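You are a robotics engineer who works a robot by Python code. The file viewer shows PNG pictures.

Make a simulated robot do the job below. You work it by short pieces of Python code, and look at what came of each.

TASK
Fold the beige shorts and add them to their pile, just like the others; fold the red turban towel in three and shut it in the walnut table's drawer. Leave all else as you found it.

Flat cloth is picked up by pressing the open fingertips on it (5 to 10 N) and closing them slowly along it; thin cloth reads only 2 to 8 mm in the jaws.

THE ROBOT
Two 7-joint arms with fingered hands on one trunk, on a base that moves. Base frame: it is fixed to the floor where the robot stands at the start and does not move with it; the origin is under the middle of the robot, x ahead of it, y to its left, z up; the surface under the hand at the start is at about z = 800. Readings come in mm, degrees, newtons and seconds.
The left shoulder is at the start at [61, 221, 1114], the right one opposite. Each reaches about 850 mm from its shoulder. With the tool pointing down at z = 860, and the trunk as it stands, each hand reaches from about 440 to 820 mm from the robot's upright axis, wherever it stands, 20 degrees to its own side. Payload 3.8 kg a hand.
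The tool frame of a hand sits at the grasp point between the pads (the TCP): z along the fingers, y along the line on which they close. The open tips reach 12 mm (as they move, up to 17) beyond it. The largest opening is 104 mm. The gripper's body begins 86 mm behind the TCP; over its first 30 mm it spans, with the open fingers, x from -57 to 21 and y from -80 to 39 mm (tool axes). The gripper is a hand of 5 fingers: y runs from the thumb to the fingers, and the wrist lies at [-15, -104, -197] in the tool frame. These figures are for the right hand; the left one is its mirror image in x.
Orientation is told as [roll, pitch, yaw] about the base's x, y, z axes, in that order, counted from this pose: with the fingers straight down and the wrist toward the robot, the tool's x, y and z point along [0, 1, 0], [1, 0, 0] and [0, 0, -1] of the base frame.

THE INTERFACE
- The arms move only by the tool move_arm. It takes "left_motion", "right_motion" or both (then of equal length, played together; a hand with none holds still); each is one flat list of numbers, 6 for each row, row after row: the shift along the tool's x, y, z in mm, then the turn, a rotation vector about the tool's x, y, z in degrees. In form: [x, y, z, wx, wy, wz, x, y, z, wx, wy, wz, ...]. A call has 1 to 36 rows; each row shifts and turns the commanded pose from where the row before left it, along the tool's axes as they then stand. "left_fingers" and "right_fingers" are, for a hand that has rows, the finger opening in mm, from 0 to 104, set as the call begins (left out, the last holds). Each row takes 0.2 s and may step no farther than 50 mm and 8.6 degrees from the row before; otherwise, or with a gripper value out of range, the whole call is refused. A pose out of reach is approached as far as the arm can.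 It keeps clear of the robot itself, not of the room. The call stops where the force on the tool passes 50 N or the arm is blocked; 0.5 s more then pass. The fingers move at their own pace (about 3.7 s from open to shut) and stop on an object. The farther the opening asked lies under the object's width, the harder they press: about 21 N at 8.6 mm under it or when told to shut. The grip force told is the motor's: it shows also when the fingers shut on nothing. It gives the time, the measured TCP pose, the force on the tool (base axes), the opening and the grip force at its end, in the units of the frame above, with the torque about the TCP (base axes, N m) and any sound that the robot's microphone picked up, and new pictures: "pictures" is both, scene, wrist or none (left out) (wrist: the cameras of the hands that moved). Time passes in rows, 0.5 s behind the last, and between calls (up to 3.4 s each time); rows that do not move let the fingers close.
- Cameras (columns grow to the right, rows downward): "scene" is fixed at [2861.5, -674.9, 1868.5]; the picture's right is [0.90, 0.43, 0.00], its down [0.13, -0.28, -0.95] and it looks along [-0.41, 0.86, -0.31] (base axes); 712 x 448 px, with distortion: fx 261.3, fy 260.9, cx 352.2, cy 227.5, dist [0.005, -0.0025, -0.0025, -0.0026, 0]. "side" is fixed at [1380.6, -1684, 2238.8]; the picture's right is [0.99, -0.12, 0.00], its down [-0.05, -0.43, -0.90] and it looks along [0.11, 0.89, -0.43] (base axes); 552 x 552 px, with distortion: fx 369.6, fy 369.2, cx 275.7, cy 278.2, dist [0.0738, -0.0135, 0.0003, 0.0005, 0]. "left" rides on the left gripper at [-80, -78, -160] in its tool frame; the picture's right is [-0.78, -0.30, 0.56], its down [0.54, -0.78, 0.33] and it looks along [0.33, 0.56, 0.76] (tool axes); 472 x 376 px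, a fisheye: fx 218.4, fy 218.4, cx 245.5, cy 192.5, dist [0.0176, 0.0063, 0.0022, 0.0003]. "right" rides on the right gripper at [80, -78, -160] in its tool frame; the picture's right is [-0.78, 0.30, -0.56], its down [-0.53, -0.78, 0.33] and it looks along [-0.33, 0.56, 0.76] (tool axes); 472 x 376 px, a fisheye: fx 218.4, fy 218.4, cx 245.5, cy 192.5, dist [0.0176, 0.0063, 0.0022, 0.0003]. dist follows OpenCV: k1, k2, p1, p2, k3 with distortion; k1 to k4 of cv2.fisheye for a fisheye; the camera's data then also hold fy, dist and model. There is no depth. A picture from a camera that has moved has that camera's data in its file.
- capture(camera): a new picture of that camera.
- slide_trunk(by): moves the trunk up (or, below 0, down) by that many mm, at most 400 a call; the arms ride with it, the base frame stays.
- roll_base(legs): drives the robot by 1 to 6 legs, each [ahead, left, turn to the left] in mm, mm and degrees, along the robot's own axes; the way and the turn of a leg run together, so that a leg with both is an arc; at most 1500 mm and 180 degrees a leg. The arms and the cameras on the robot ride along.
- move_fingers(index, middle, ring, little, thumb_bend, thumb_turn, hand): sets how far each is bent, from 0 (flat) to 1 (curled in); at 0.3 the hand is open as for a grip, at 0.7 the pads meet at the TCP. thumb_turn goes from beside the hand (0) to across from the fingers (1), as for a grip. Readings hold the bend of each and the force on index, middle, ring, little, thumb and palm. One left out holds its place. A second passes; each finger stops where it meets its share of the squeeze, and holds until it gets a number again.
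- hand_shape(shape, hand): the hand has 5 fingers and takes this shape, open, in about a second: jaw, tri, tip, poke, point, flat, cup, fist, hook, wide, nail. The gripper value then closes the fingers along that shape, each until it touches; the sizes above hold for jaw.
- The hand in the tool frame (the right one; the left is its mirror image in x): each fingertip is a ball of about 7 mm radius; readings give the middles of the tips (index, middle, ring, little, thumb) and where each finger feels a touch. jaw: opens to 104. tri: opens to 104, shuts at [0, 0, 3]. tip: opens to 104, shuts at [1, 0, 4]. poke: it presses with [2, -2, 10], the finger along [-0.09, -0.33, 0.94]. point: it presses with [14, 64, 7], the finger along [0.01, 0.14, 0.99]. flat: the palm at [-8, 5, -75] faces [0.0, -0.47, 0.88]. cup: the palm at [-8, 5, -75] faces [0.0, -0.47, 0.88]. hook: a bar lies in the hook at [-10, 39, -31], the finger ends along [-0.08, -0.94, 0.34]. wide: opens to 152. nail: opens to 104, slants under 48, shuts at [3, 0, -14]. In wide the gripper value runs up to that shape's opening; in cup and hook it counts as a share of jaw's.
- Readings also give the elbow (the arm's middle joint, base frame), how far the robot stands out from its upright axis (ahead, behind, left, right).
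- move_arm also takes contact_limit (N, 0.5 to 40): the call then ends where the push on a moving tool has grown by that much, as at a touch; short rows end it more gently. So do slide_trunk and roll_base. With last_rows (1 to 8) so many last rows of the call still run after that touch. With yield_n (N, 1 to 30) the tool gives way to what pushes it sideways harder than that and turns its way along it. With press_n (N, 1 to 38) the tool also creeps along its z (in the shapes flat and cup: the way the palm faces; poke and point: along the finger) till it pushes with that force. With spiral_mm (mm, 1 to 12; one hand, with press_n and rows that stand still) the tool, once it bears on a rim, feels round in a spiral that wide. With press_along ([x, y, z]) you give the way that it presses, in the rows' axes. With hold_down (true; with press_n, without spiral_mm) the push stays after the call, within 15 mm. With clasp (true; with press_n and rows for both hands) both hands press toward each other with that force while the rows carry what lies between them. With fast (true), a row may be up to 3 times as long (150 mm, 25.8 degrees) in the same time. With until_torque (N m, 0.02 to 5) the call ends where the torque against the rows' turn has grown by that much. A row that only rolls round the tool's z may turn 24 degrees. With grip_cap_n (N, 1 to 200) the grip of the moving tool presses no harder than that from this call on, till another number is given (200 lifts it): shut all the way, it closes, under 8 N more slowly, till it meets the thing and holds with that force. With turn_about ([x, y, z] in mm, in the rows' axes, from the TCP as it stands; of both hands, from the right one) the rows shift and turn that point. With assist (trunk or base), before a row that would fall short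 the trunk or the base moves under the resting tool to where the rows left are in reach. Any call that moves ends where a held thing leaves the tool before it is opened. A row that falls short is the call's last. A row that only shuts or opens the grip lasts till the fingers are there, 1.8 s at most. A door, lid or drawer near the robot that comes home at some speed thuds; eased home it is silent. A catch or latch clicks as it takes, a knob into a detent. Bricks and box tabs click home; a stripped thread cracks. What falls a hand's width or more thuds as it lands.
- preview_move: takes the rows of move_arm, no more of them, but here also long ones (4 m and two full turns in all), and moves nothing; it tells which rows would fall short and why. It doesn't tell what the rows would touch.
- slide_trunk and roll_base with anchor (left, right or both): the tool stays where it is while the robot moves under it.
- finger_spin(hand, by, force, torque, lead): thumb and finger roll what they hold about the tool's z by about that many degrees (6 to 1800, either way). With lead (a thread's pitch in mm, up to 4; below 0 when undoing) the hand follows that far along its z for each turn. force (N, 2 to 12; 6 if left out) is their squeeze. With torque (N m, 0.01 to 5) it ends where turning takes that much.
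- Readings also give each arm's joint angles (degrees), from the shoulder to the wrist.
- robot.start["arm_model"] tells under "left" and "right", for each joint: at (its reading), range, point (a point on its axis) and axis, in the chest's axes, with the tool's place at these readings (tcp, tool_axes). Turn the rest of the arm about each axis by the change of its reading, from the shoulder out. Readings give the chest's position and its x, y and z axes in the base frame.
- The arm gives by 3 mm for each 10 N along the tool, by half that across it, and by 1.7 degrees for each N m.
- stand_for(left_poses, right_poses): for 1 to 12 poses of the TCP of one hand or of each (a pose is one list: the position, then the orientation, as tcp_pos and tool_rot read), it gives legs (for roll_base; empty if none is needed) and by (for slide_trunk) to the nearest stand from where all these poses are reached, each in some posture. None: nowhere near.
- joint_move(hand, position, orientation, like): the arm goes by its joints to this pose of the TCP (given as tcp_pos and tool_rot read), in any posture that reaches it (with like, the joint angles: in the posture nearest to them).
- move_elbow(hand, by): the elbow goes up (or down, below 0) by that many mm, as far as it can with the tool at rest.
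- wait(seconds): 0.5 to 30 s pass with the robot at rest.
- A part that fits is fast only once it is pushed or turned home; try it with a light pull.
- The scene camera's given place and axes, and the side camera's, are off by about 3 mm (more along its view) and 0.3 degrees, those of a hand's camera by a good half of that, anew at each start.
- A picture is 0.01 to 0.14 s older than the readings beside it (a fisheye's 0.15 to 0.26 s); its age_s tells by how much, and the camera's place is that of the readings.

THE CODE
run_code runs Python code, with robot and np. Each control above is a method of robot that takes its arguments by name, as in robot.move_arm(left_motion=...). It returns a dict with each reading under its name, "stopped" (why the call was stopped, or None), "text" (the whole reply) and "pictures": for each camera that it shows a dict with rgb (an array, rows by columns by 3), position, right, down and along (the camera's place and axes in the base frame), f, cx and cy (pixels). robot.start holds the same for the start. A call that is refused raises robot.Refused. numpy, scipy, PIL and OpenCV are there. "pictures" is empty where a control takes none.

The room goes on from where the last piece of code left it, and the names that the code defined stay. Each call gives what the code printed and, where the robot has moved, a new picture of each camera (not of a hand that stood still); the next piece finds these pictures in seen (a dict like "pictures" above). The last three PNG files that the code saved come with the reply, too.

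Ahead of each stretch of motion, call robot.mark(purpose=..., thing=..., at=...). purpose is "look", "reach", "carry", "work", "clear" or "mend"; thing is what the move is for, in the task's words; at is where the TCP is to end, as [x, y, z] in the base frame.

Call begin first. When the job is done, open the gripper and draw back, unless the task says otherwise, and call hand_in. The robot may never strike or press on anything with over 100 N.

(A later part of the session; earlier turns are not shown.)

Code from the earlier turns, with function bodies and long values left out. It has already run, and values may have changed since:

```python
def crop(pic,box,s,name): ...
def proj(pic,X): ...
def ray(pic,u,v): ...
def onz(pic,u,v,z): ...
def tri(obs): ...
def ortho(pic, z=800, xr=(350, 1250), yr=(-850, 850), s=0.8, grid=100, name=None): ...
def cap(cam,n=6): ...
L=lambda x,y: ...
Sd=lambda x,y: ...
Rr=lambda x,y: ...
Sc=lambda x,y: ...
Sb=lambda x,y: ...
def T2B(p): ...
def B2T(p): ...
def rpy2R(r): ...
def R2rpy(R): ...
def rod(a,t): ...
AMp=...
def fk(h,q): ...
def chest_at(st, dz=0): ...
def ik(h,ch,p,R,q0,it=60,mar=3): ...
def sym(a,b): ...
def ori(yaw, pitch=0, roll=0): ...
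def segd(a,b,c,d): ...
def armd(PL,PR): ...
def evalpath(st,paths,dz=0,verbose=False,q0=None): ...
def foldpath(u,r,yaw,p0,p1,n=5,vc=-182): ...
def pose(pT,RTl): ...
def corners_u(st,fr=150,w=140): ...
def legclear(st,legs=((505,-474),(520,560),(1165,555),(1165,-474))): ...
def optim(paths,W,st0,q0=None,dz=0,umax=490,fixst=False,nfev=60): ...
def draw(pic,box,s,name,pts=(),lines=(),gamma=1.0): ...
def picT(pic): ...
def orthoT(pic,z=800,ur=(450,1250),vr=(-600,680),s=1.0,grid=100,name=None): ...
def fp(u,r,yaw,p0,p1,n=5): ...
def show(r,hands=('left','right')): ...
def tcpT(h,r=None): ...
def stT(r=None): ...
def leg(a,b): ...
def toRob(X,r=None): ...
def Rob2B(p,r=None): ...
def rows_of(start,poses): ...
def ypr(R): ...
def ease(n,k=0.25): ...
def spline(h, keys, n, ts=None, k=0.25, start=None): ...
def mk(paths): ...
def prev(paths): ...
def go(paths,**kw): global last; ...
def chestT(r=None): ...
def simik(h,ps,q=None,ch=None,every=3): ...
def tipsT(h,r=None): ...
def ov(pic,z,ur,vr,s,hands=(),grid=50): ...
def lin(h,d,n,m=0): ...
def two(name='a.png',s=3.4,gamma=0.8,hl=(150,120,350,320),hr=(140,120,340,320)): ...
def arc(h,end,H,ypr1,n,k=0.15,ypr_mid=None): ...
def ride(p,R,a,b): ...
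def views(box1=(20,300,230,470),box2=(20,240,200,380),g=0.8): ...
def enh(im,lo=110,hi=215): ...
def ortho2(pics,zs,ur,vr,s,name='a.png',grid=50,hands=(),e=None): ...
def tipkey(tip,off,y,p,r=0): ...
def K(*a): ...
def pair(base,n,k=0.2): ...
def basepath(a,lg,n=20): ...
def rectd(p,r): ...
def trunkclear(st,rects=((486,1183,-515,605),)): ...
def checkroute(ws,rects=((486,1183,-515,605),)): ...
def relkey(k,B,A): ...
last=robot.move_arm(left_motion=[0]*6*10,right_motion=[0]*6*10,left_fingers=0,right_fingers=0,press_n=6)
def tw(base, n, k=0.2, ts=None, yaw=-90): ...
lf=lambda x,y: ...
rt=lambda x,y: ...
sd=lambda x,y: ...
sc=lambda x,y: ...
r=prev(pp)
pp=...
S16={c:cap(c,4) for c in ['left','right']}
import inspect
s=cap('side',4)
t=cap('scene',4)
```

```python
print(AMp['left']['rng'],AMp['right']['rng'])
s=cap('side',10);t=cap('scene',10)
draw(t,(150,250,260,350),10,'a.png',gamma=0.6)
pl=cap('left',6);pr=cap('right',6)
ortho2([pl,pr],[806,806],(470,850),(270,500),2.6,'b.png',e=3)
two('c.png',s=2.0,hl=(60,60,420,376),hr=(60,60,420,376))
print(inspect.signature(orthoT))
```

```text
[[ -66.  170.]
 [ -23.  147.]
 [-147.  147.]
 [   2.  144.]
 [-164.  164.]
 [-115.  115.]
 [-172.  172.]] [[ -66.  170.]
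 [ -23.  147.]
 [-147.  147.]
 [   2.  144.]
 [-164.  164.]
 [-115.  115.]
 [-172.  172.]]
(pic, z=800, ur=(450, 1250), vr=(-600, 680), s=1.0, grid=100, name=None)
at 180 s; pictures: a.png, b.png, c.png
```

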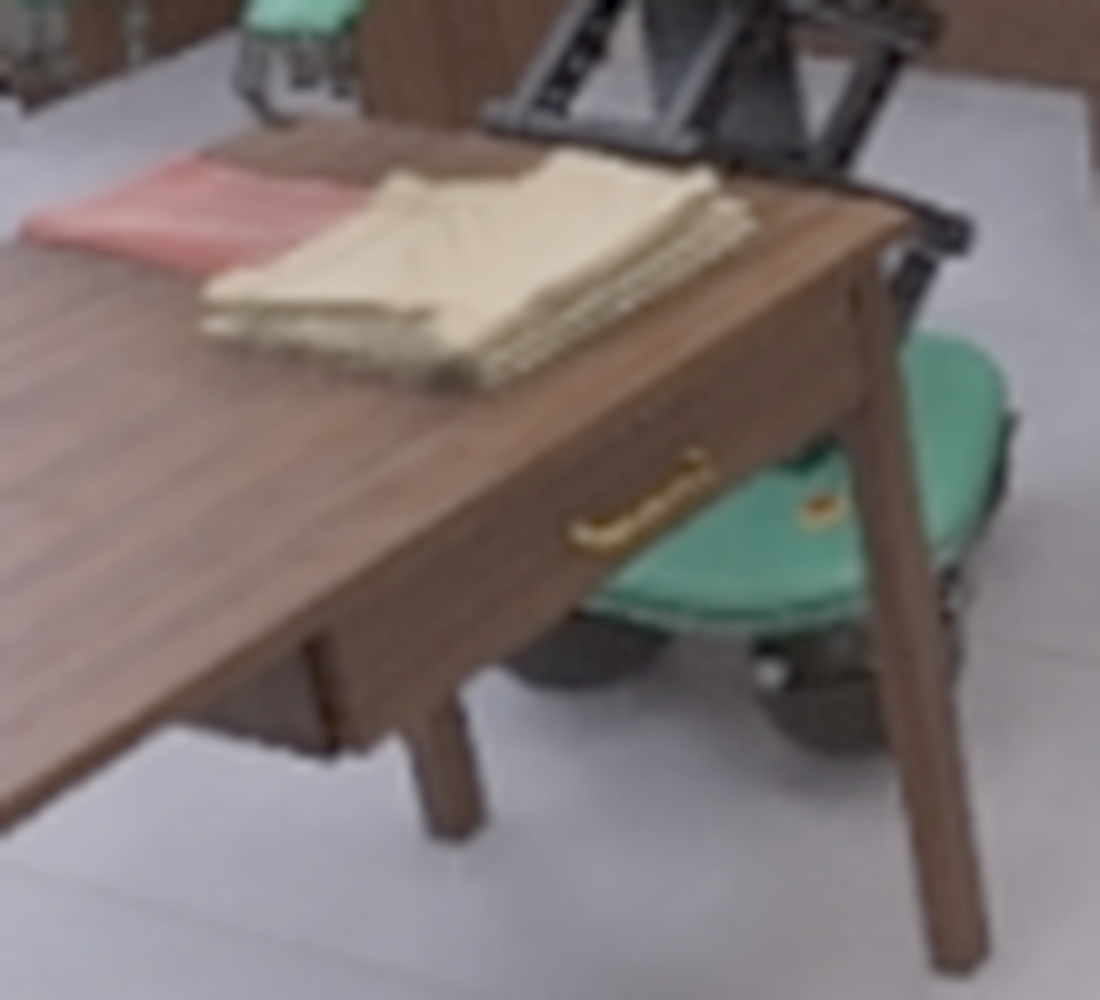

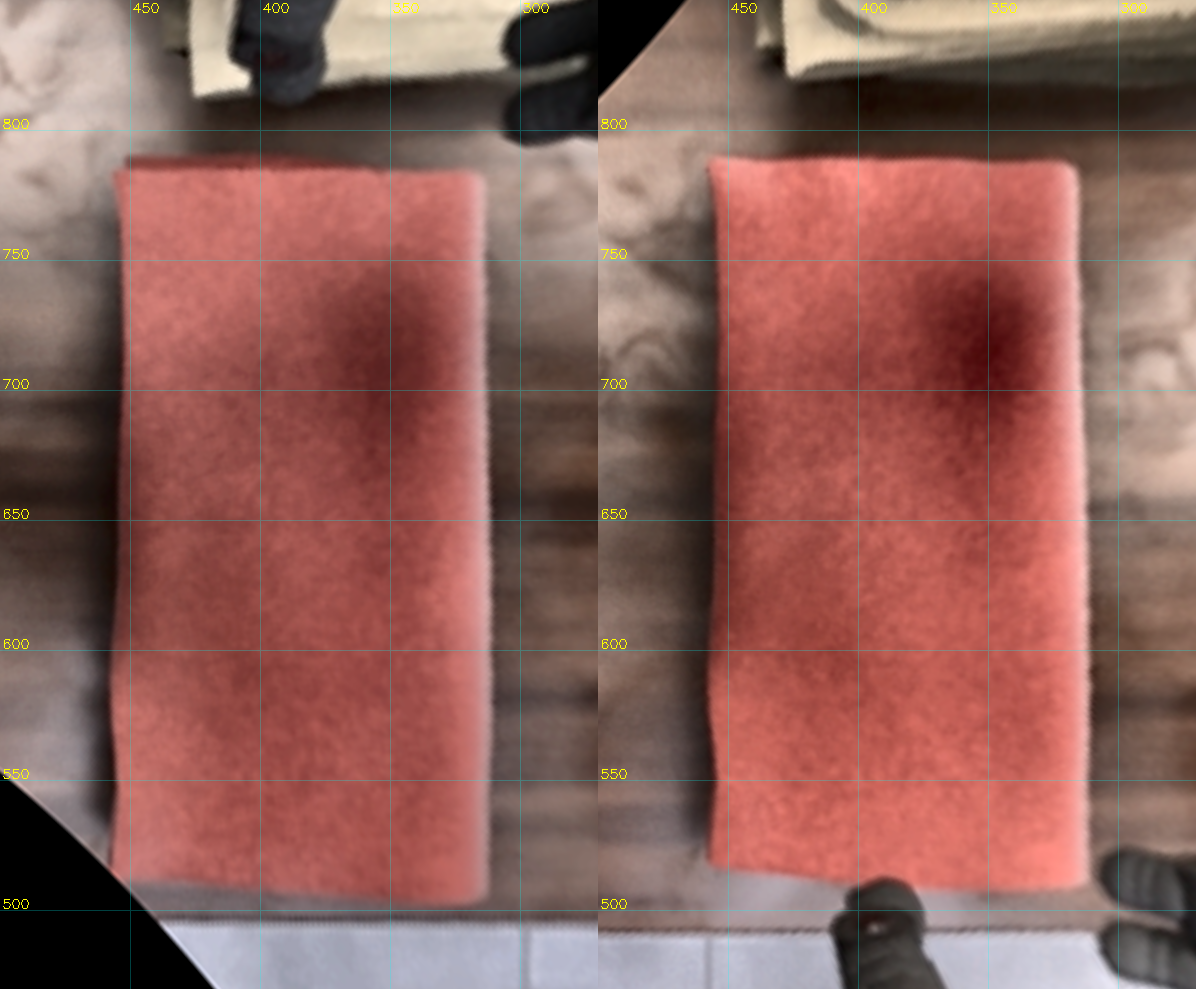

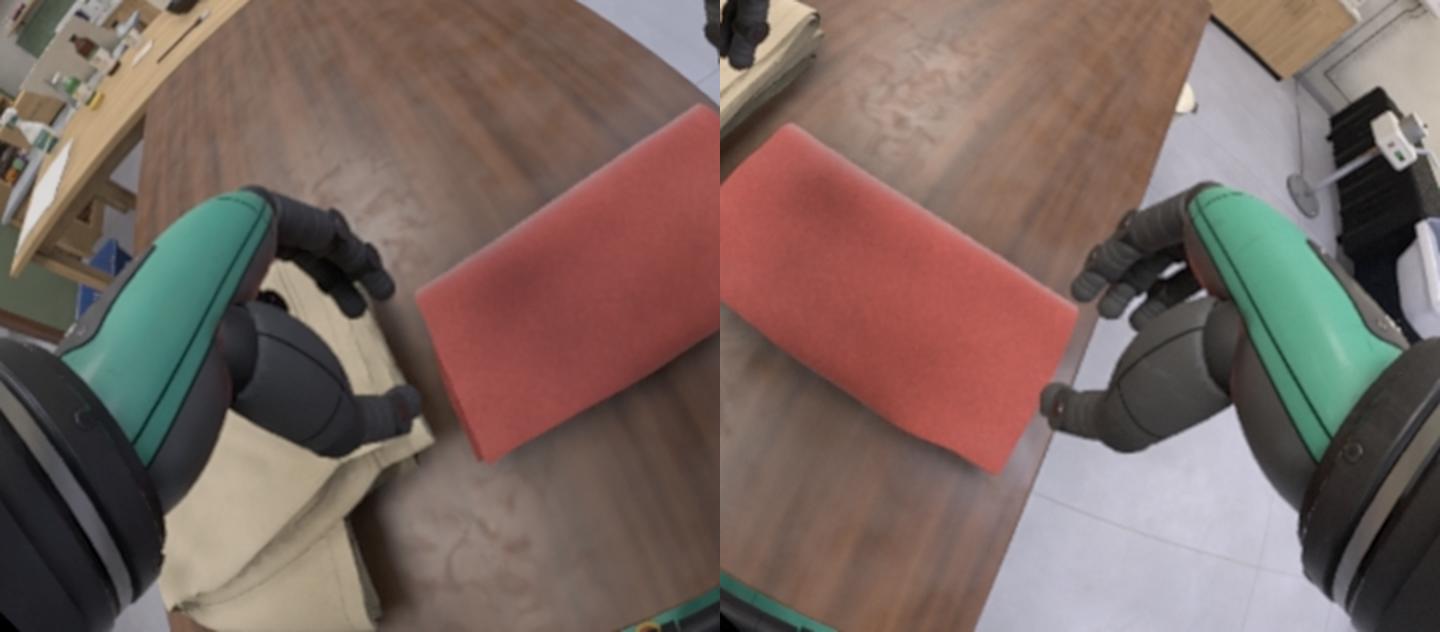

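```python
def trial(h,st,keys,n=30,q0=None,start=None,dz=0,ts=None):
    s0=stT();p,R=start or ride(*tcpT(h),s0,np.array(st,float))
    ps=spline(h,keys,n,ts,start=(p,R));ch=chest_at(st,dz);q=np.array(last[h+'_joint angles'] if q0 is None else q0,float);o=[]
    for p,R in ps:
        q,e,pts=ik(h,ch,p,R,q,it=30,mar=2);o.append((q.copy(),e,pts))
    return o
def marg(h,q):
    r=AMp[h]['rng'];return np.minimum(q-r[:,0],r[:,1]-q)
for st in [(1150,880,-115),(1250,880,-110),(1350,860,-115),(1450,850,-125),(1550,820,-135),(1650,780,-140),(1400,880,-100)]:
  for pit in (-50,-70):
    o=trial('left',st,[[1330,330,850,-150,-40,0],[1290,285,730,-180,pit,0],[1195,285,702,-180,pit,0]],24)
    q=o[-1][0];e1=max(x[1] for x in o)
    o2=trial('left',st,[[1500,285,702,-180,pit,0]],10,q0=q,start=K(1195,285,702,-180,pit,0))
    print(st,pit,'e',round(e1,1),'q',np.round(q),'elb',np.round(o[-1][2][3]),'| e',[round(x[1]) for x in o2[3::2]],'q',np.round(o2[-1][0]))
```

```text
(1150, 880, -115) -50 e 0.2 q [ 56.  51. -89.  44.  14.  77.  47.] elb [1450.  511.  970.] | e [1, 23, 50, 67] q [ 44.  53. -26.   4. -41. 113.  53.]
(1150, 880, -115) -70 e 22.3 q [ 50.  27. -38.   4. -20. 106.  50.] elb [1349.  514.  921.] | e [39, 57, 83, 99] q [ 36.  50. -10.   4. -34. 113.  59.]
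(1250, 880, -110) -50 e 0.7 q [  69.   33. -111.   39.   30.   70.   44.] elb [1492.  500.  971.] | e [0, 2, 20, 32] q [ 54.  43. -90.   4.  12. 107.  50.]
(1250, 880, -110) -70 e 24.0 q [ 56.  15. -80.   4.  16.  95.  47.] elb [1409.  536.  915.] | e [27, 38, 56, 67] q [ 48.  40. -43.   4. -15. 113.  55.]
(1350, 860, -115) -50 e 73.0 q [  91.   33. -145.   80.  -90.  -55.  170.] elb [1553.  429. 1050.] | e [76, 88, 101, 108] q [  81.   66. -145.   76. -120.  -76.  170.]
(1350, 860, -115) -70 e 86.1 q [  82.   28. -145.   69.  -90.  -76.  170.] elb [1535.  442. 1006.] | e [91, 100, 112, 123] q [  66.   51. -145.   56. -109. -107.  170.]
(1450, 850, -125) -50 e 52.2 q [  91.   32. -145.   77.  -82.  -55.  170.] elb [1570.  392. 1048.] | e [55, 63, 74, 80] q [  82.   70. -145.   84. -115.  -72.  170.]
(1450, 850, -125) -70 e 70.3 q [  81.   27. -145.   66.  -81.  -77.  170.] elb [1553.  408. 1002.] | e [70, 75, 83, 88] q [  71.   59. -145.   70. -109.  -97.  170.]
(1550, 820, -135) -50 e 33.9 q [  78.   39. -121.   74.  -90.  -43.  170.] elb [1629.  352. 1007.] | e [32, 36, 44, 49] q [  82.   74. -145.   92. -111.  -69.  170.]
(1550, 820, -135) -70 e 56.8 q [  75.   31. -133.   62.  -82.  -71.  170.] elb [1595.  370.  984.] | e [48, 48, 52, 55] q [  70.   60. -145.   76. -104.  -98.  170.]
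(1650, 780, -140) -50 e 23.6 q [  72.   32. -111.   64.  -90.  -37.  170.] elb [1657.  328.  981.] | e [15, 14, 17, 20] q [  84.   69. -145.   96. -104.  -64.  170.]
(1650, 780, -140) -70 e 45.5 q [  66.   25. -113.   54.  -90.  -60.  170.] elb [1642.  356.  948.] | e [32, 28, 27, 28] q [  72.   55. -145.   80.  -98.  -95.  170.]
(1400, 880, -100) -50 e 28.4 q [ 66.  -7. -74.   4. -12.  65.  55.] elb [1501.  561.  957.] | e [9, 6, 8, 12] q [ 62.  22. -68.   8. -18.  92.  55.]
(1400, 880, -100) -70 e 60.2 q [ 57.   2. -72.  21.   0.  66.  45.] elb [1551.  570.  921.] | e [44, 41, 44, 48] q [ 53.  28. -65.  21.  -3.  94.  53.]
at 180 s; pictures: none, as the robot has not moved
```

```python
def pv(h,st,keys,n=30,ts=None,dz=0,extra=None):
    s0=stT();st=np.array(st,float)
    p,R=ride(*tcpT(h),s0,st)
    ps=spline(h,keys,n,ts,start=(p+[0,0,dz],R))+(extra or [])
    ps=[ride(p-[0,0,dz],R,st,s0) for p,R in ps]
    rw=rows_of(tcpT(h),ps)
    r=robot.preview_move(**{h+'_motion':[round(float(a),3) for a in rw.ravel()]})
    return r
for st in [(1250,880,-110),(1350,860,-115),(1450,850,-125),(1550,820,-135),(1650,780,-140)]:
  for yaw,pit in ((-180,-55),(-160,-55)):
    ex=[K(1195+d,285,702,yaw,pit,0) for d in np.linspace(50,300,6)]
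    r=pv('left',st,[[1330,330,850,-140,-35,0],[1275,295,740,yaw,pit,0],[1195,285,702,yaw,pit,0]],26,extra=ex)
    print(st,yaw,pit,r['text'][:400].replace('\n',' | '))
print(r.keys())
```

```text
(1250, 880, -110) -180 -55 left hand would fall short: row 29, 30, 31, 32 (row 29: the arm is stretched; short by 11.0 mm and 0.0 degrees; the last pose is in reach with the trunk moved by -150.0 mm; with assist the robot looks for a place from which the rows are in reach) | left fingertips at the last pose, as now bent (base frame): [[992.0, 584.0, 722.0], [1001.0, 570.0, 723.0], [1068.0, 586.0, 729.0], [1078.0, 580.0, 732.0
(1250, 880, -110) -160 -55 every row is in reach | left fingertips at the last pose, as now bent (base frame): [[993.0, 577.0, 723.0], [1006.0, 567.0, 723.0], [1064.0, 605.0, 729.0], [1076.0, 602.0, 732.0], [1021.0, 595.0, 678.0]]
(1350, 860, -115) -180 -55 every row is in reach | left fingertips at the last pose, as now bent (base frame): [[931.0, 590.0, 722.0], [941.0, 576.0, 723.0], [1006.0, 598.0, 728.0], [1018.0, 592.0, 731.0], [963.0, 600.0, 678.0]]
(1350, 860, -115) -160 -55 every row is in reach | left fingertips at the last pose, as now bent (base frame): [[933.0, 583.0, 722.0], [947.0, 573.0, 723.0], [1001.0, 616.0, 728.0], [1014.0, 615.0, 732.0], [960.0, 603.0, 678.0]]
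(1450, 850, -125) -180 -55 every row is in reach | left fingertips at the last pose, as now bent (base frame): [[915.0, 607.0, 722.0], [927.0, 595.0, 723.0], [988.0, 628.0, 728.0], [1000.0, 625.0, 732.0], [945.0, 622.0, 678.0]]
(1450, 850, -125) -160 -55 every row is in reach | left fingertips at the last pose, as now bent (base frame): [[918.0, 600.0, 722.0], [934.0, 593.0, 723.0], [979.0, 645.0, 728.0], [992.0, 646.0, 732.0], [941.0, 625.0, 678.0]]
(1550, 820, -135) -180 -55 every row is in reach | left fingertips at the last pose, as now bent (base frame): [[893.0, 620.0, 722.0], [907.0, 611.0, 723.0], [961.0, 654.0, 728.0], [973.0, 653.0, 732.0], [919.0, 641.0, 678.0]]
(1550, 820, -135) -160 -55 every row is in reach | left fingertips at the last pose, as now bent (base frame): [[896.0, 614.0, 722.0], [913.0, 610.0, 723.0], [949.0, 669.0, 728.0], [961.0, 672.0, 732.0], [914.0, 643.0, 678.0]]
(1650, 780, -140) -180 -55 every row is in reach | left fingertips at the last pose, as now bent (base frame): [[837.0, 591.0, 722.0], [852.0, 582.0, 723.0], [901.0, 630.0, 729.0], [914.0, 630.0, 732.0], [862.0, 613.0, 678.0]]
(1650, 780, -140) -160 -55 every row is in reach | left fingertips at the last pose, as now bent (base frame): [[841.0, 585.0, 722.0], [858.0, 582.0, 723.0], [889.0, 644.0, 728.0], [901.0, 648.0, 732.0], [857.0, 615.0, 678.0]]
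dict_keys(['stopped', 'text', 'every row is in reach', 'left fingertips at the last pose, as now bent (base frame)', 'pictures'])
at 180 s; pictures: scene, side
```

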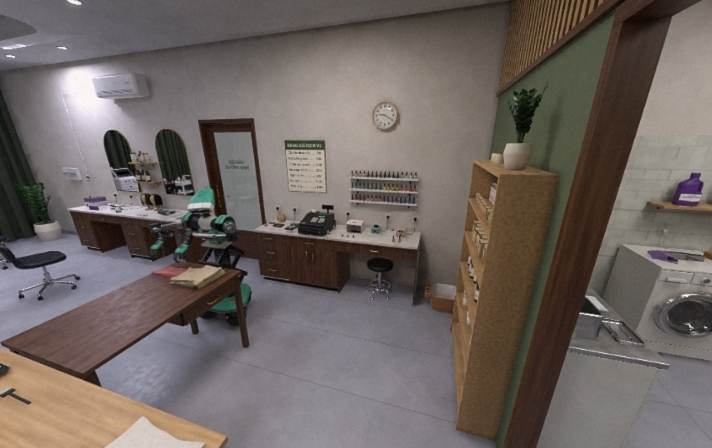

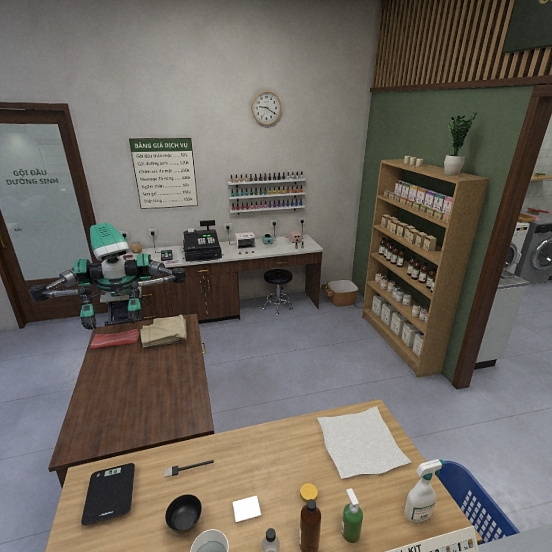

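```python
S1=(1350,860,-115)
lgs=checkroute([stT(),S1])
for h in ('left','right'):
    for x in basepath(stT(),lgs[0])[3::4]:
        p,R=ride(*tcpT(h),stT(),x);print(h,np.round(x),np.round(p))
```

```text
[-100.  703.  -25.] leg clear [114, 150, 97, 72, 75, 85, 100] trunk [171, 170, 162, 148, 138, 148, 163] max v 930
left [789. 927. -95.] [868. 405. 929.]
left [ 931.  929. -100.] [964. 402. 929.]
left [1072.  918. -105.] [1059.  390.  929.]
left [1213.  895. -110.] [1153.  371.  929.]
left [1350.  860. -115.] [1245.  343.  929.]
right [789. 927. -95.] [642. 426. 930.]
right [ 931.  929. -100.] [740. 442. 930.]
right [1072.  918. -105.] [840. 450. 930.]
right [1213.  895. -110.] [940. 449. 930.]
right [1350.  860. -115.] [1039.  440.  930.]
at 180 s; pictures: none, as the robot has not moved
```

```python
robot.mark(purpose='reach',thing="walnut table's drawer",at=[float(a) for a in T2B([1198,285,702])])
last=robot.roll_base(legs=lgs);show(last)
pl0=cap('left',6)
draw(pl0,(0,0,472,376),2.6,'a.png',gamma=0.7)
pr0=cap('right',6)
draw(pr0,(0,0,472,376),2.6,'b.png',gamma=0.7)
```

```text
t 185.2 stopped: None | robot [1347.6  862.3 -115.3]
left pT [1237.   343.   929.3] rpyT [  -3.4   -0.2 -116.8] F [-0.3, -0.5, -0.1] w 41.0 g 0.1 ff [0.1, 0.0, 0.0, 0.0, 0.0, 0.1] q [94.0, 54.1, -80.6, 121.4, 56.0, -77.4, 68.6] elb [1635.5  442.6 1094.1]
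right pT [1032.1  442.8  930.2] rpyT [   4.    -0.3 -113.7] F [-0.1, -0.1, -0.2] w 38.9 g 0.0 ff [0.0, 0.0, 0.0, 0.0, 0.1, 0.0] q [91.2, 51.3, -77.6, 121.2, 54.5, -79.6, 69.8] elb [ 843.4  806.5 1085. ]
stops so far: 1
at 185 s; pictures: scene, right, left, side, a.png, b.png
```

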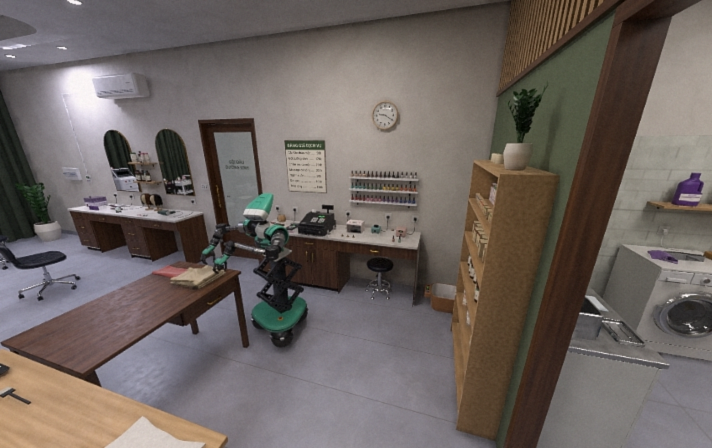

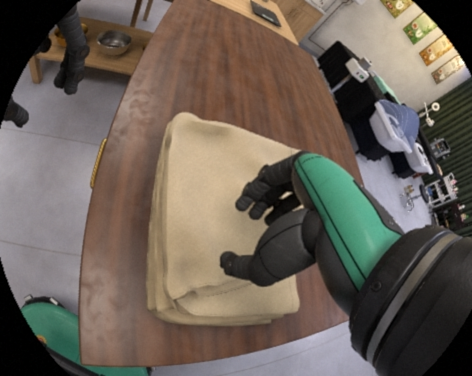

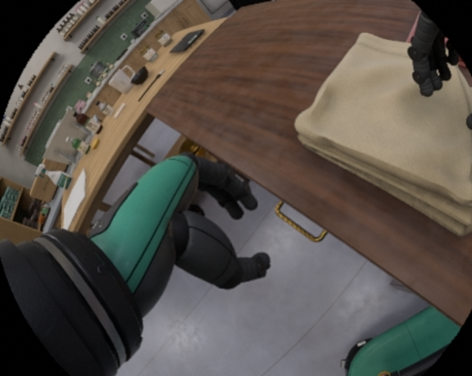

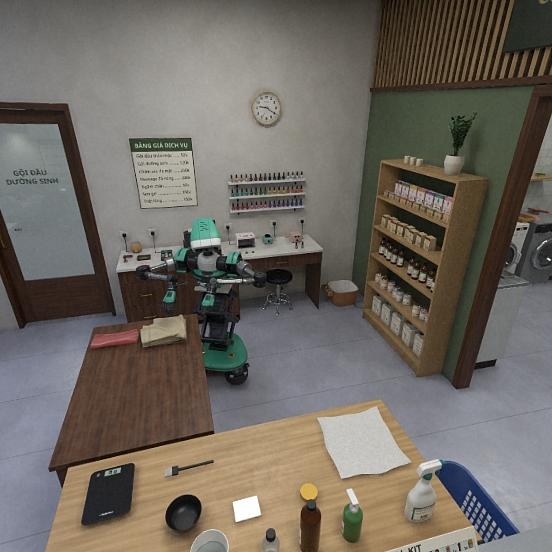

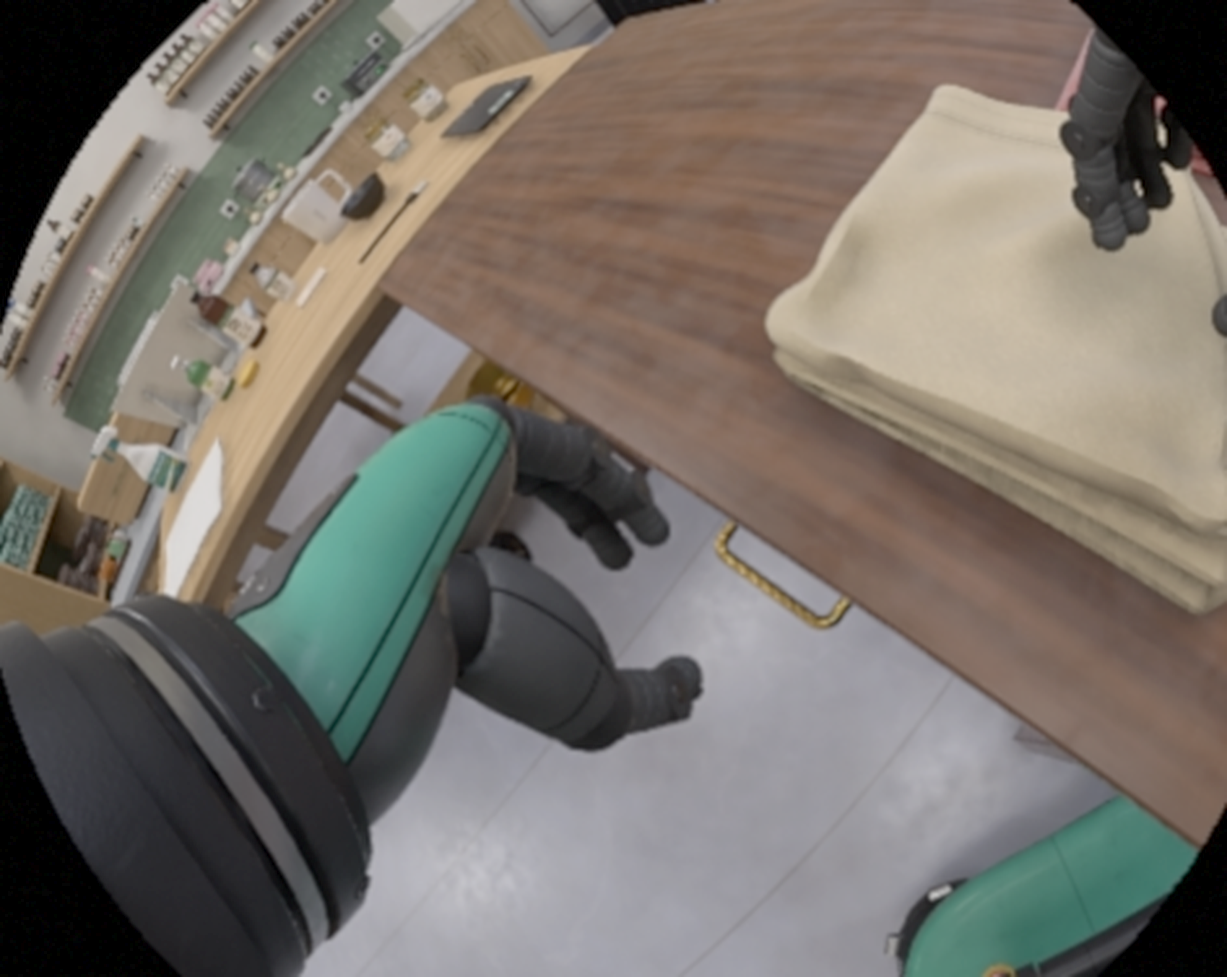

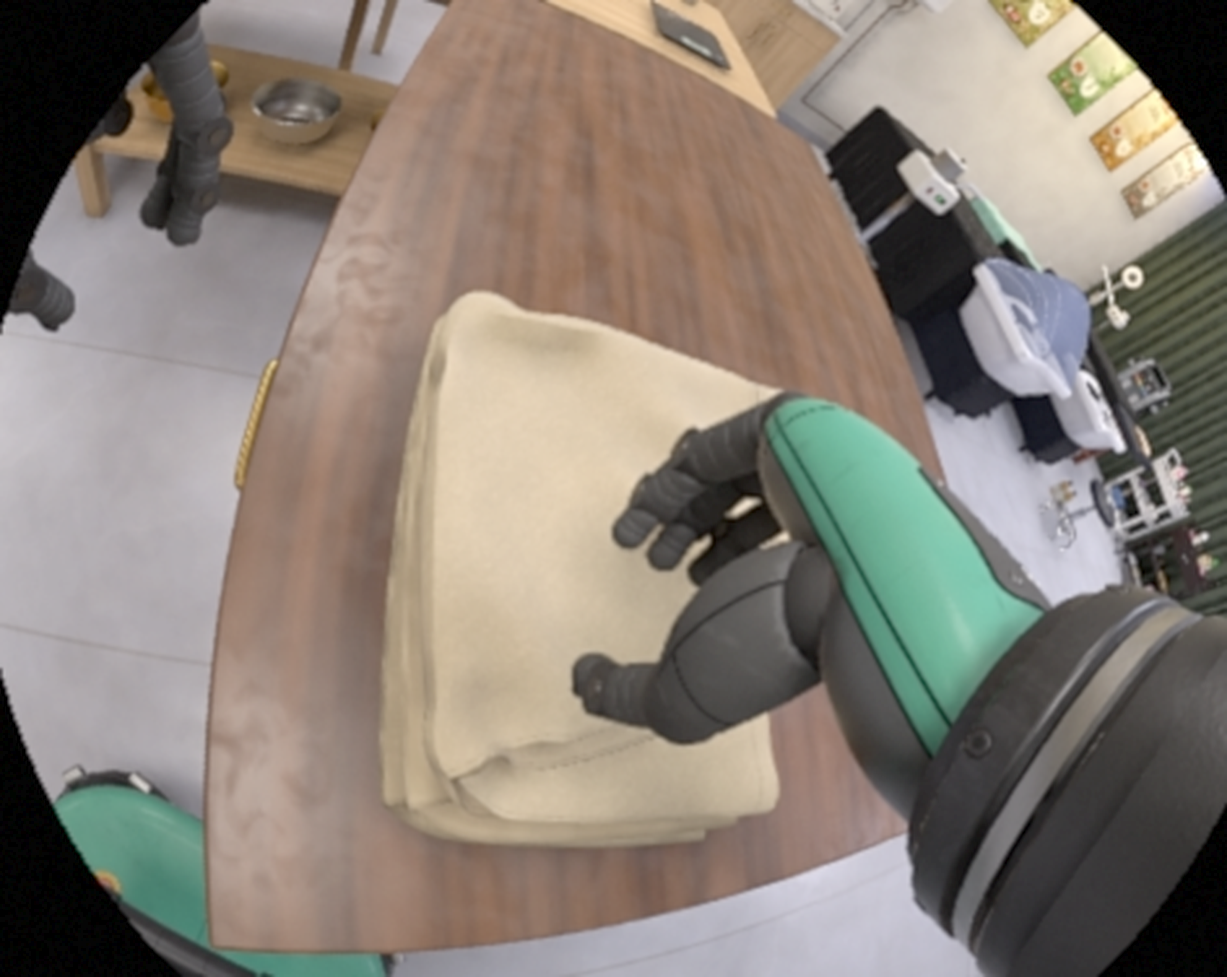

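```python
def px(x,y,s=2.6,b=(0,0)): return (x/s-.5+b[0],y/s-.5+b[1])
for z in (690,702,715):
    print(z,[np.round(B2T(onz(pl0,*px(*q),z))) for q in [(719,549),(770,586),(824,623),(732,526),(845,604)]],[np.round(B2T(onz(pr0,*px(*q),z))) for q in [(272,365),(252,425),(240,482)]])
print('edge',[np.round(B2T(onz(pl0,*px(*q),795))) for q in [(385,285),(650,467),(790,562),(1000,706),(1200,847)]],[np.round(B2T(onz(pr0,*px(*q),795))) for q in [(345,195),(260,420),(210,700),(212,945)]])
print(B2T(pl0['position']))
ortho2([pl0,pr0],[702,702],(1130,1270),(190,390),3,'a.png')
s=cap('side',8);t=cap('scene',8)
H=lambda u,z,v0=225,v1=345:[T2B([u-30,v0,z]),T2B([u,v0,z]),T2B([u,v1,z]),T2B([u-30,v1,z])]
draw(t,(190,280,235,320),20,'b.png',lines=[H(1205,702)],gamma=.7)
draw(s,(185,328,225,368),20,'c.png',lines=[H(1205,702)],gamma=.7)
```

```text
690 [array([1205.,  214.,  690.]), array([1205.,  270.,  690.]), array([1204.,  323.,  690.]), array([1184.,  212.,  690.]), array([1184.,  328.,  690.])] [array([1211.,  217.,  690.]), array([1212.,  274.,  690.]), array([1210.,  321.,  690.])]
702 [array([1205.,  221.,  702.]), array([1206.,  276.,  702.]), array([1204.,  327.,  702.]), array([1184.,  219.,  702.]), array([1185.,  331.,  702.])] [array([1208.,  225.,  702.]), array([1210.,  280.,  702.]), array([1208.,  326.,  702.])]
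715 [array([1205.,  229.,  715.]), array([1206.,  281.,  715.]), array([1205.,  331.,  715.]), array([1185.,  226.,  715.]), array([1186.,  335.,  715.])] [array([1206.,  234.,  715.]), array([1207.,  287.,  715.]), array([1205.,  331.,  715.])]
edge [array([1172., -497.,  795.]), array([1188.,  192.,  795.]), array([1189.,  317.,  795.]), array([1189.,  456.,  795.]), array([1188.,  585.,  795.])] [array([1184.,  120.,  795.]), array([1186.,  325.,  795.]), array([1186.,  478.,  795.]), array([1186.,  598.,  795.])]
[1210.   444.8 1094.8]
at 185 s; pictures: a.png, b.png, c.png
```

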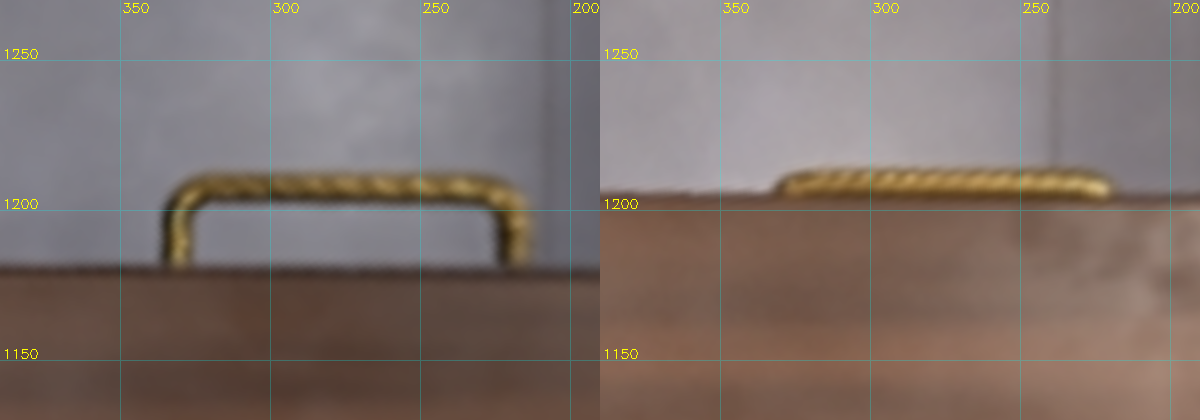

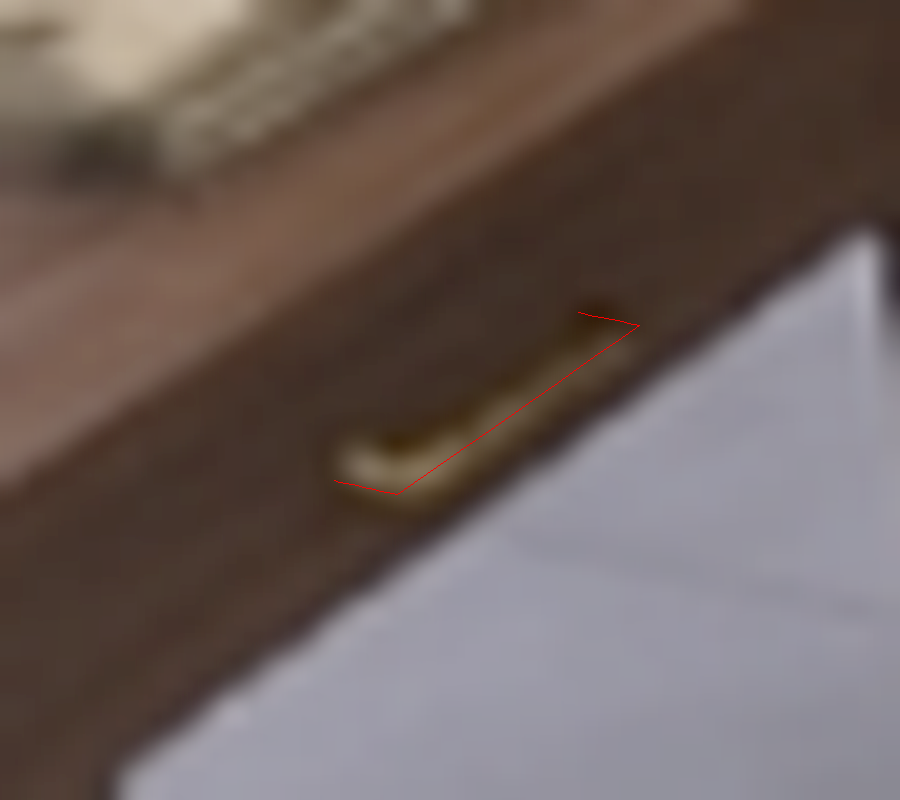

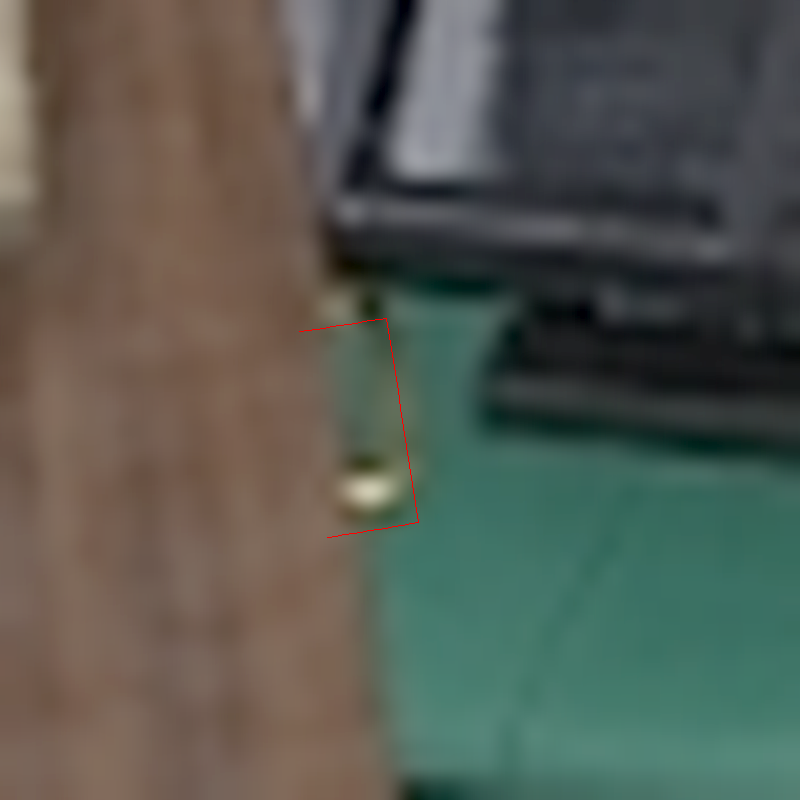

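```python
P={'left':spline('left',[[1268,318,830,-148,-28,-1],[1252,288,744,-172,-55,0]],15,ts=[.5,1])}
r=prev(P)
if 'every row' in r['text']:
    go(P,left_fingers=38)
    pl1=cap('left',6)
    bar=[T2B([1177,227,712]),T2B([1207,227,712]),T2B([1207,336,712]),T2B([1177,336,712])]
    draw(pl1,(140,90,400,330),4.5,'a.png',lines=[bar],gamma=0.7)
```

```text
every row is in reach
left fingertips at the last pose, as now bent (base frame): [[1179.0, 463.0, 764.0], [1185.0, 447.0, 764.0], [1254.0, 449.0, 770.0], [1263.0, 440.0, 773.0], [1213.0, 463.0, 719.0]]
t 188.6 stopped: None | robot [1347.5  862.4 -115.3]
left pT [1251.9  287.9  744.2] rpyT [   0.   -54.9 -171.9] F [-0.1, 0.3, -0.2] w 39.1 g 0.1 ff [0.0, 0.0, 0.0, 0.0, 0.0, 0.0] q [28.6, 43.3, -38.4, 73.5, -17.6, 46.7, 59.1] elb [1649.4  548.6  906. ]
left joints allow a turn about the tool's z of: [240.0, -240.0]
stops so far: 1
at 189 s; pictures: scene, left, side, a.png
```

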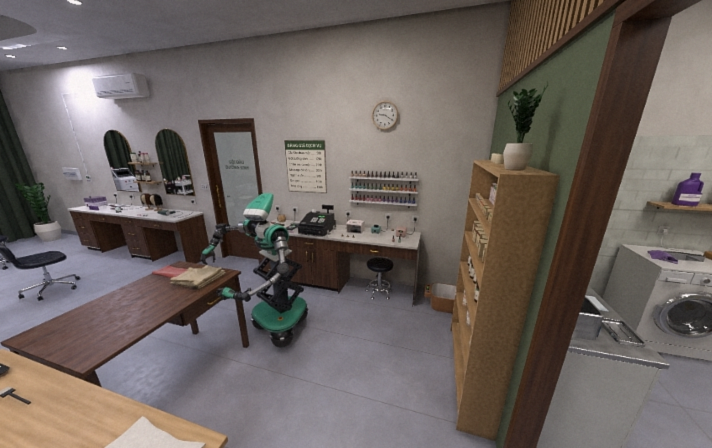

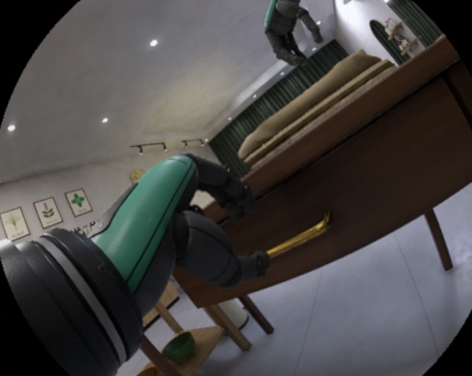

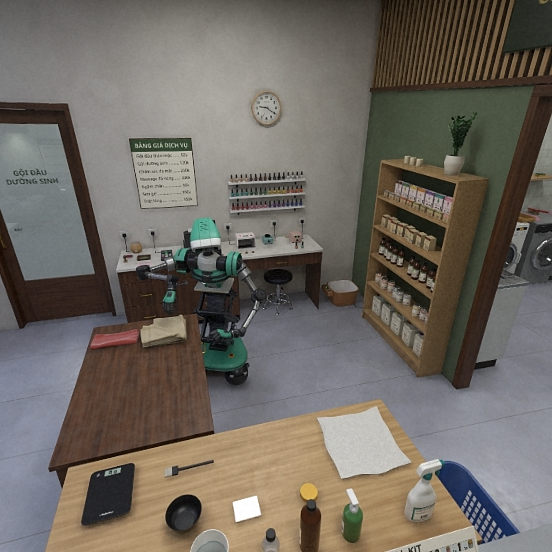

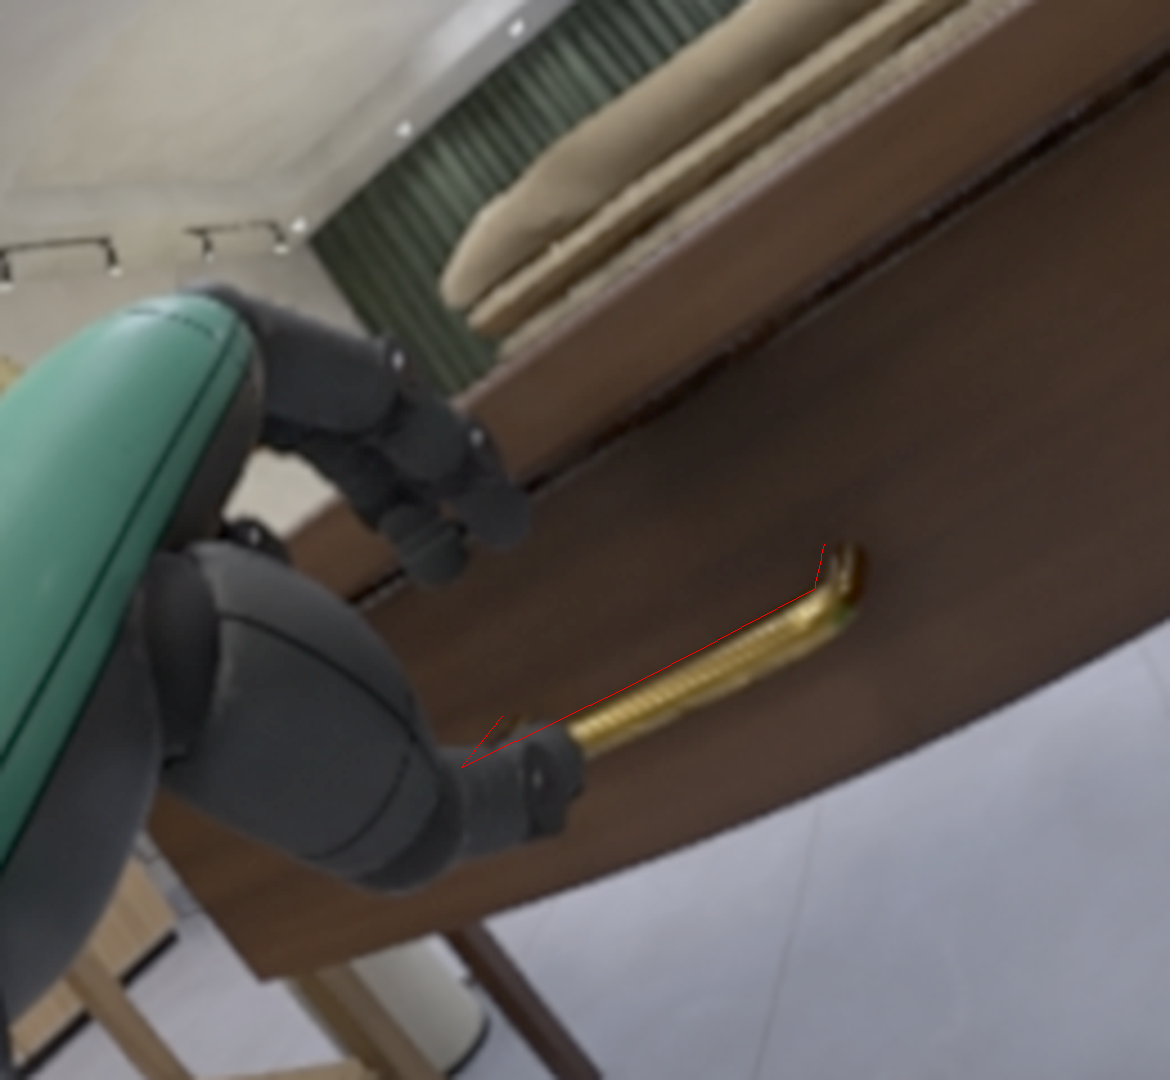

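```python
def onu(pic,x,y,u):
    r=B2T(ray(pic,x,y));p=B2T(pic['position']);return p+r*(u-p[0])/r[0]
P1=lambda x,y:px(x,y,4.5,(140,90))
print(B2T(pl1['position']))
for u in (1203,1207,1211):print(u,[np.round(onu(pl1,*P1(*q),u)) for q in [(585,738),(700,677),(835,610)]])
for u in (1165,1172,1178):print(u,'post',np.round(onu(pl1,*P1(845,558),u)),'bottom',[np.round(onu(pl1,*P1(*q),u)) for q in [(262,980),(700,840),(1165,620)]],'top',[np.round(onu(pl1,*P1(*q),u)) for q in [(530,495),(800,305),(1165,70)]])
print('edge',[np.round(onu(pl1,*P1(*q),1187)) for q in [(470,405),(750,195),(1030,5),(530,485),(800,290),(1165,50)]])
X,e=tri([(pl1,*P1(845,590)),(pl0,*px(835,616))]);print(B2T(X),e)
print(tipsT('left'))
```

```text
[1414.7  392.1  773.7]
1203 [array([1203.,  262.,  703.]), array([1203.,  299.,  705.]), array([1203.,  336.,  704.])]
1207 [array([1207.,  265.,  705.]), array([1207.,  301.,  706.]), array([1207.,  337.,  705.])]
1211 [array([1211.,  267.,  706.]), array([1211.,  302.,  707.]), array([1211.,  338.,  707.])]
1165 post [1165.  336.  703.] bottom [array([1165.,   29.,  646.]), array([1165.,  252.,  644.]), array([1165.,  403.,  643.])] top [array([1165.,  270.,  762.]), array([1165.,  362.,  765.]), array([1165.,  472.,  762.])]
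1172 post [1172.  338.  705.] bottom [array([1172.,   39.,  649.]), array([1172.,  256.,  647.]), array([1172.,  403.,  646.])] top [array([1172.,  273.,  763.]), array([1172.,  363.,  765.]), array([1172.,  470.,  762.])]
1178 post [1178.  339.  706.] bottom [array([1178.,   48.,  652.]), array([1178.,  259.,  650.]), array([1178.,  403.,  649.])] top [array([1178.,  276.,  763.]), array([1178.,  364.,  765.]), array([1178.,  468.,  763.])]
edge [array([1187.,  281.,  791.]), array([1187.,  370.,  793.]), array([1187.,  448.,  791.]), array([1187.,  282.,  766.]), array([1187.,  367.,  769.]), array([1187.,  468.,  767.])]
[1195.6  335.2  705.5] [array([-3.4,  1. ]), array([1.8, 0.9])]
[[1231.7  294.2  762.8]
 [1235.4  277.2  763.8]
 [1304.3  269.9  770. ]
 [1311.8  259.4  774.1]
 [1265.2  289.7  721. ]]
at 189 s; pictures: none, as the robot has not moved
```

```python
p,R=tcpT('left');c=R.T@(B2T(pl1['position'])-p)
cont=[]
for q in [(215,288),(300,305),(390,345),(480,428),(525,500),(505,545)]:
    r=R.T@B2T(ray(pl1,*P1(*q)));x=c+r*(-11-c[0])/r[0];cont.append(x)
cont=np.array(cont);print(np.round(cont))
for pit in (-55,-62,-70):
    print(pit,np.round((np.array([1205,283,705])+cont@ori(-174,pit).T)[:,[0,2]]).tolist())
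for yaw,pit in ((-174,-62),(-170,-62),(-172,-58)):
    ps=spline('left',[[1205,283,705,yaw,pit,0]],6)+[K(1205+d,283,705,yaw,pit,0) for d in np.linspace(25,375,15)]
    print(yaw,pit,robot.preview_move(**mk({'left':ps}))['text'].split('\n')[0])
```

```text
[[-11.  43. -76.]
 [-11.  55. -53.]
 [-11.  62. -23.]
 [-11.  52.   6.]
 [-11.  35.  15.]
 [-11.  17.  -4.]]
-55 [[1241.0, 784.0], [1216.0, 780.0], [1188.0, 769.0], [1169.0, 744.0], [1172.0, 725.0], [1198.0, 721.0]]
-62 [[1251.0, 779.0], [1225.0, 778.0], [1196.0, 770.0], [1174.0, 748.0], [1174.0, 729.0], [1200.0, 722.0]]
-70 [[1261.0, 772.0], [1235.0, 774.0], [1205.0, 771.0], [1181.0, 752.0], [1178.0, 733.0], [1202.0, 722.0]]
-174 -62 left hand would fall short: row 19, 20, 21 (row 19: the arm is stretched; short by 17.0 mm and 0.0 degrees; the last pose is in reach with the trunk moved by -100.0 mm; with assist the robot looks for a place from which the rows are in reach)
-170 -62 left hand would fall short: row 20, 21 (row 20: the arm is stretched; short by 14.0 mm and 0.0 degrees; the last pose is in reach with the trunk moved by -100.0 mm; with assist the robot looks for a place from which the rows are in reach)
-172 -58 left hand would fall short: row 20, 21 (row 20: the arm is stretched; short by 4.0 mm and 0.0 degrees; the last pose is in reach with the trunk moved by -100.0 mm; with assist the robot looks for a place from which the rows are in reach)
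at 189 s; pictures: scene, side
```

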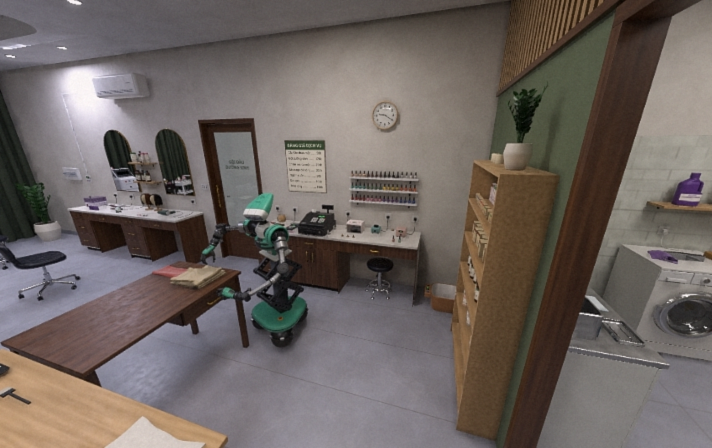

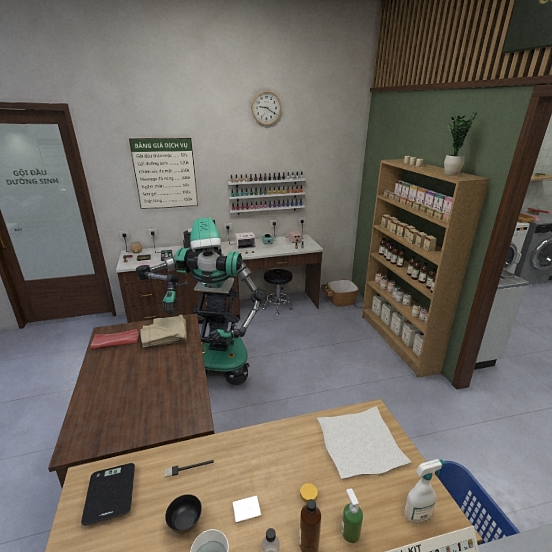

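```python
ps=spline('left',[[1232,286,719,-171,-65,0],[1206,283,705,-171,-66,0]],7,ts=[.55,1])
r=prev({'left':ps+[K(1206+d,283,705,-171,-66,0) for d in np.linspace(25,350,14)]})
go({'left':ps},left_fingers=32,contact_limit=8)
pl2=cap('left',4)
draw(pl2,(160,120,380,320),5,'a.png',gamma=0.6)
if not last['stopped']:
    last=robot.move_arm(left_motion=[0]*6,left_fingers=0);show(last,('left',));print(tipsT('left'))
    pl3=cap('left',4);draw(pl3,(160,120,380,320),5,'b.png',gamma=0.6)
```

```text
left hand would fall short: row 20, 21 (row 20: the arm is stretched; short by 23.0 mm and 0.0 degrees; the last pose is in reach with the trunk moved by -100.0 mm; with assist the robot looks for a place from which the rows are in reach)
left fingertips at the last pose, as now bent (base frame): [[1486.0, 501.0, 727.0], [1492.0, 485.0, 728.0], [1560.0, 488.0, 721.0], [1570.0, 479.0, 723.0], [1510.0, 499.0, 679.0]]
t 191.8 stopped: None | robot [1347.5  862.4 -115.3]
left pT [1206.1  283.7  704.5] rpyT [   0.5  -66.2 -171.6] F [0.5, 0.7, -0.5] w 30.8 g 0.2 ff [0.0, 0.1, 0.1, 0.0, 0.0, 0.0] q [35.3, 24.2, -36.9, 45.0, -15.6, 64.4, 46.5] elb [1554.9  543.9  873.9]
left joints allow a turn about the tool's z of: [220.0, -280.0]
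stops so far: 1
t 193.9 stopped: None | robot [1347.4  862.4 -115.3]
left pT [1203.3  283.8  702.4] rpyT [   0.4  -66.  -171.6] F [-5.1, -1.0, -0.2] w 0.7 g 21.6 ff [7.5, 8.7, 0.0, 0.0, 17.5, 0.1] q [35.6, 23.8, -37.0, 44.4, -15.7, 64.6, 46.4] elb [1552.9  544.2  873.9]
left joints allow a turn about the tool's z of: [220.0, -280.0]
stops so far: 1
[[1197.6  291.6  705.3]
 [1198.7  275.7  705.9]
 [1265.8  268.1  721.7]
 [1272.6  257.8  723.9]
 [1204.9  284.4  694. ]]
at 194 s; pictures: scene, left, side, a.png, b.png
```

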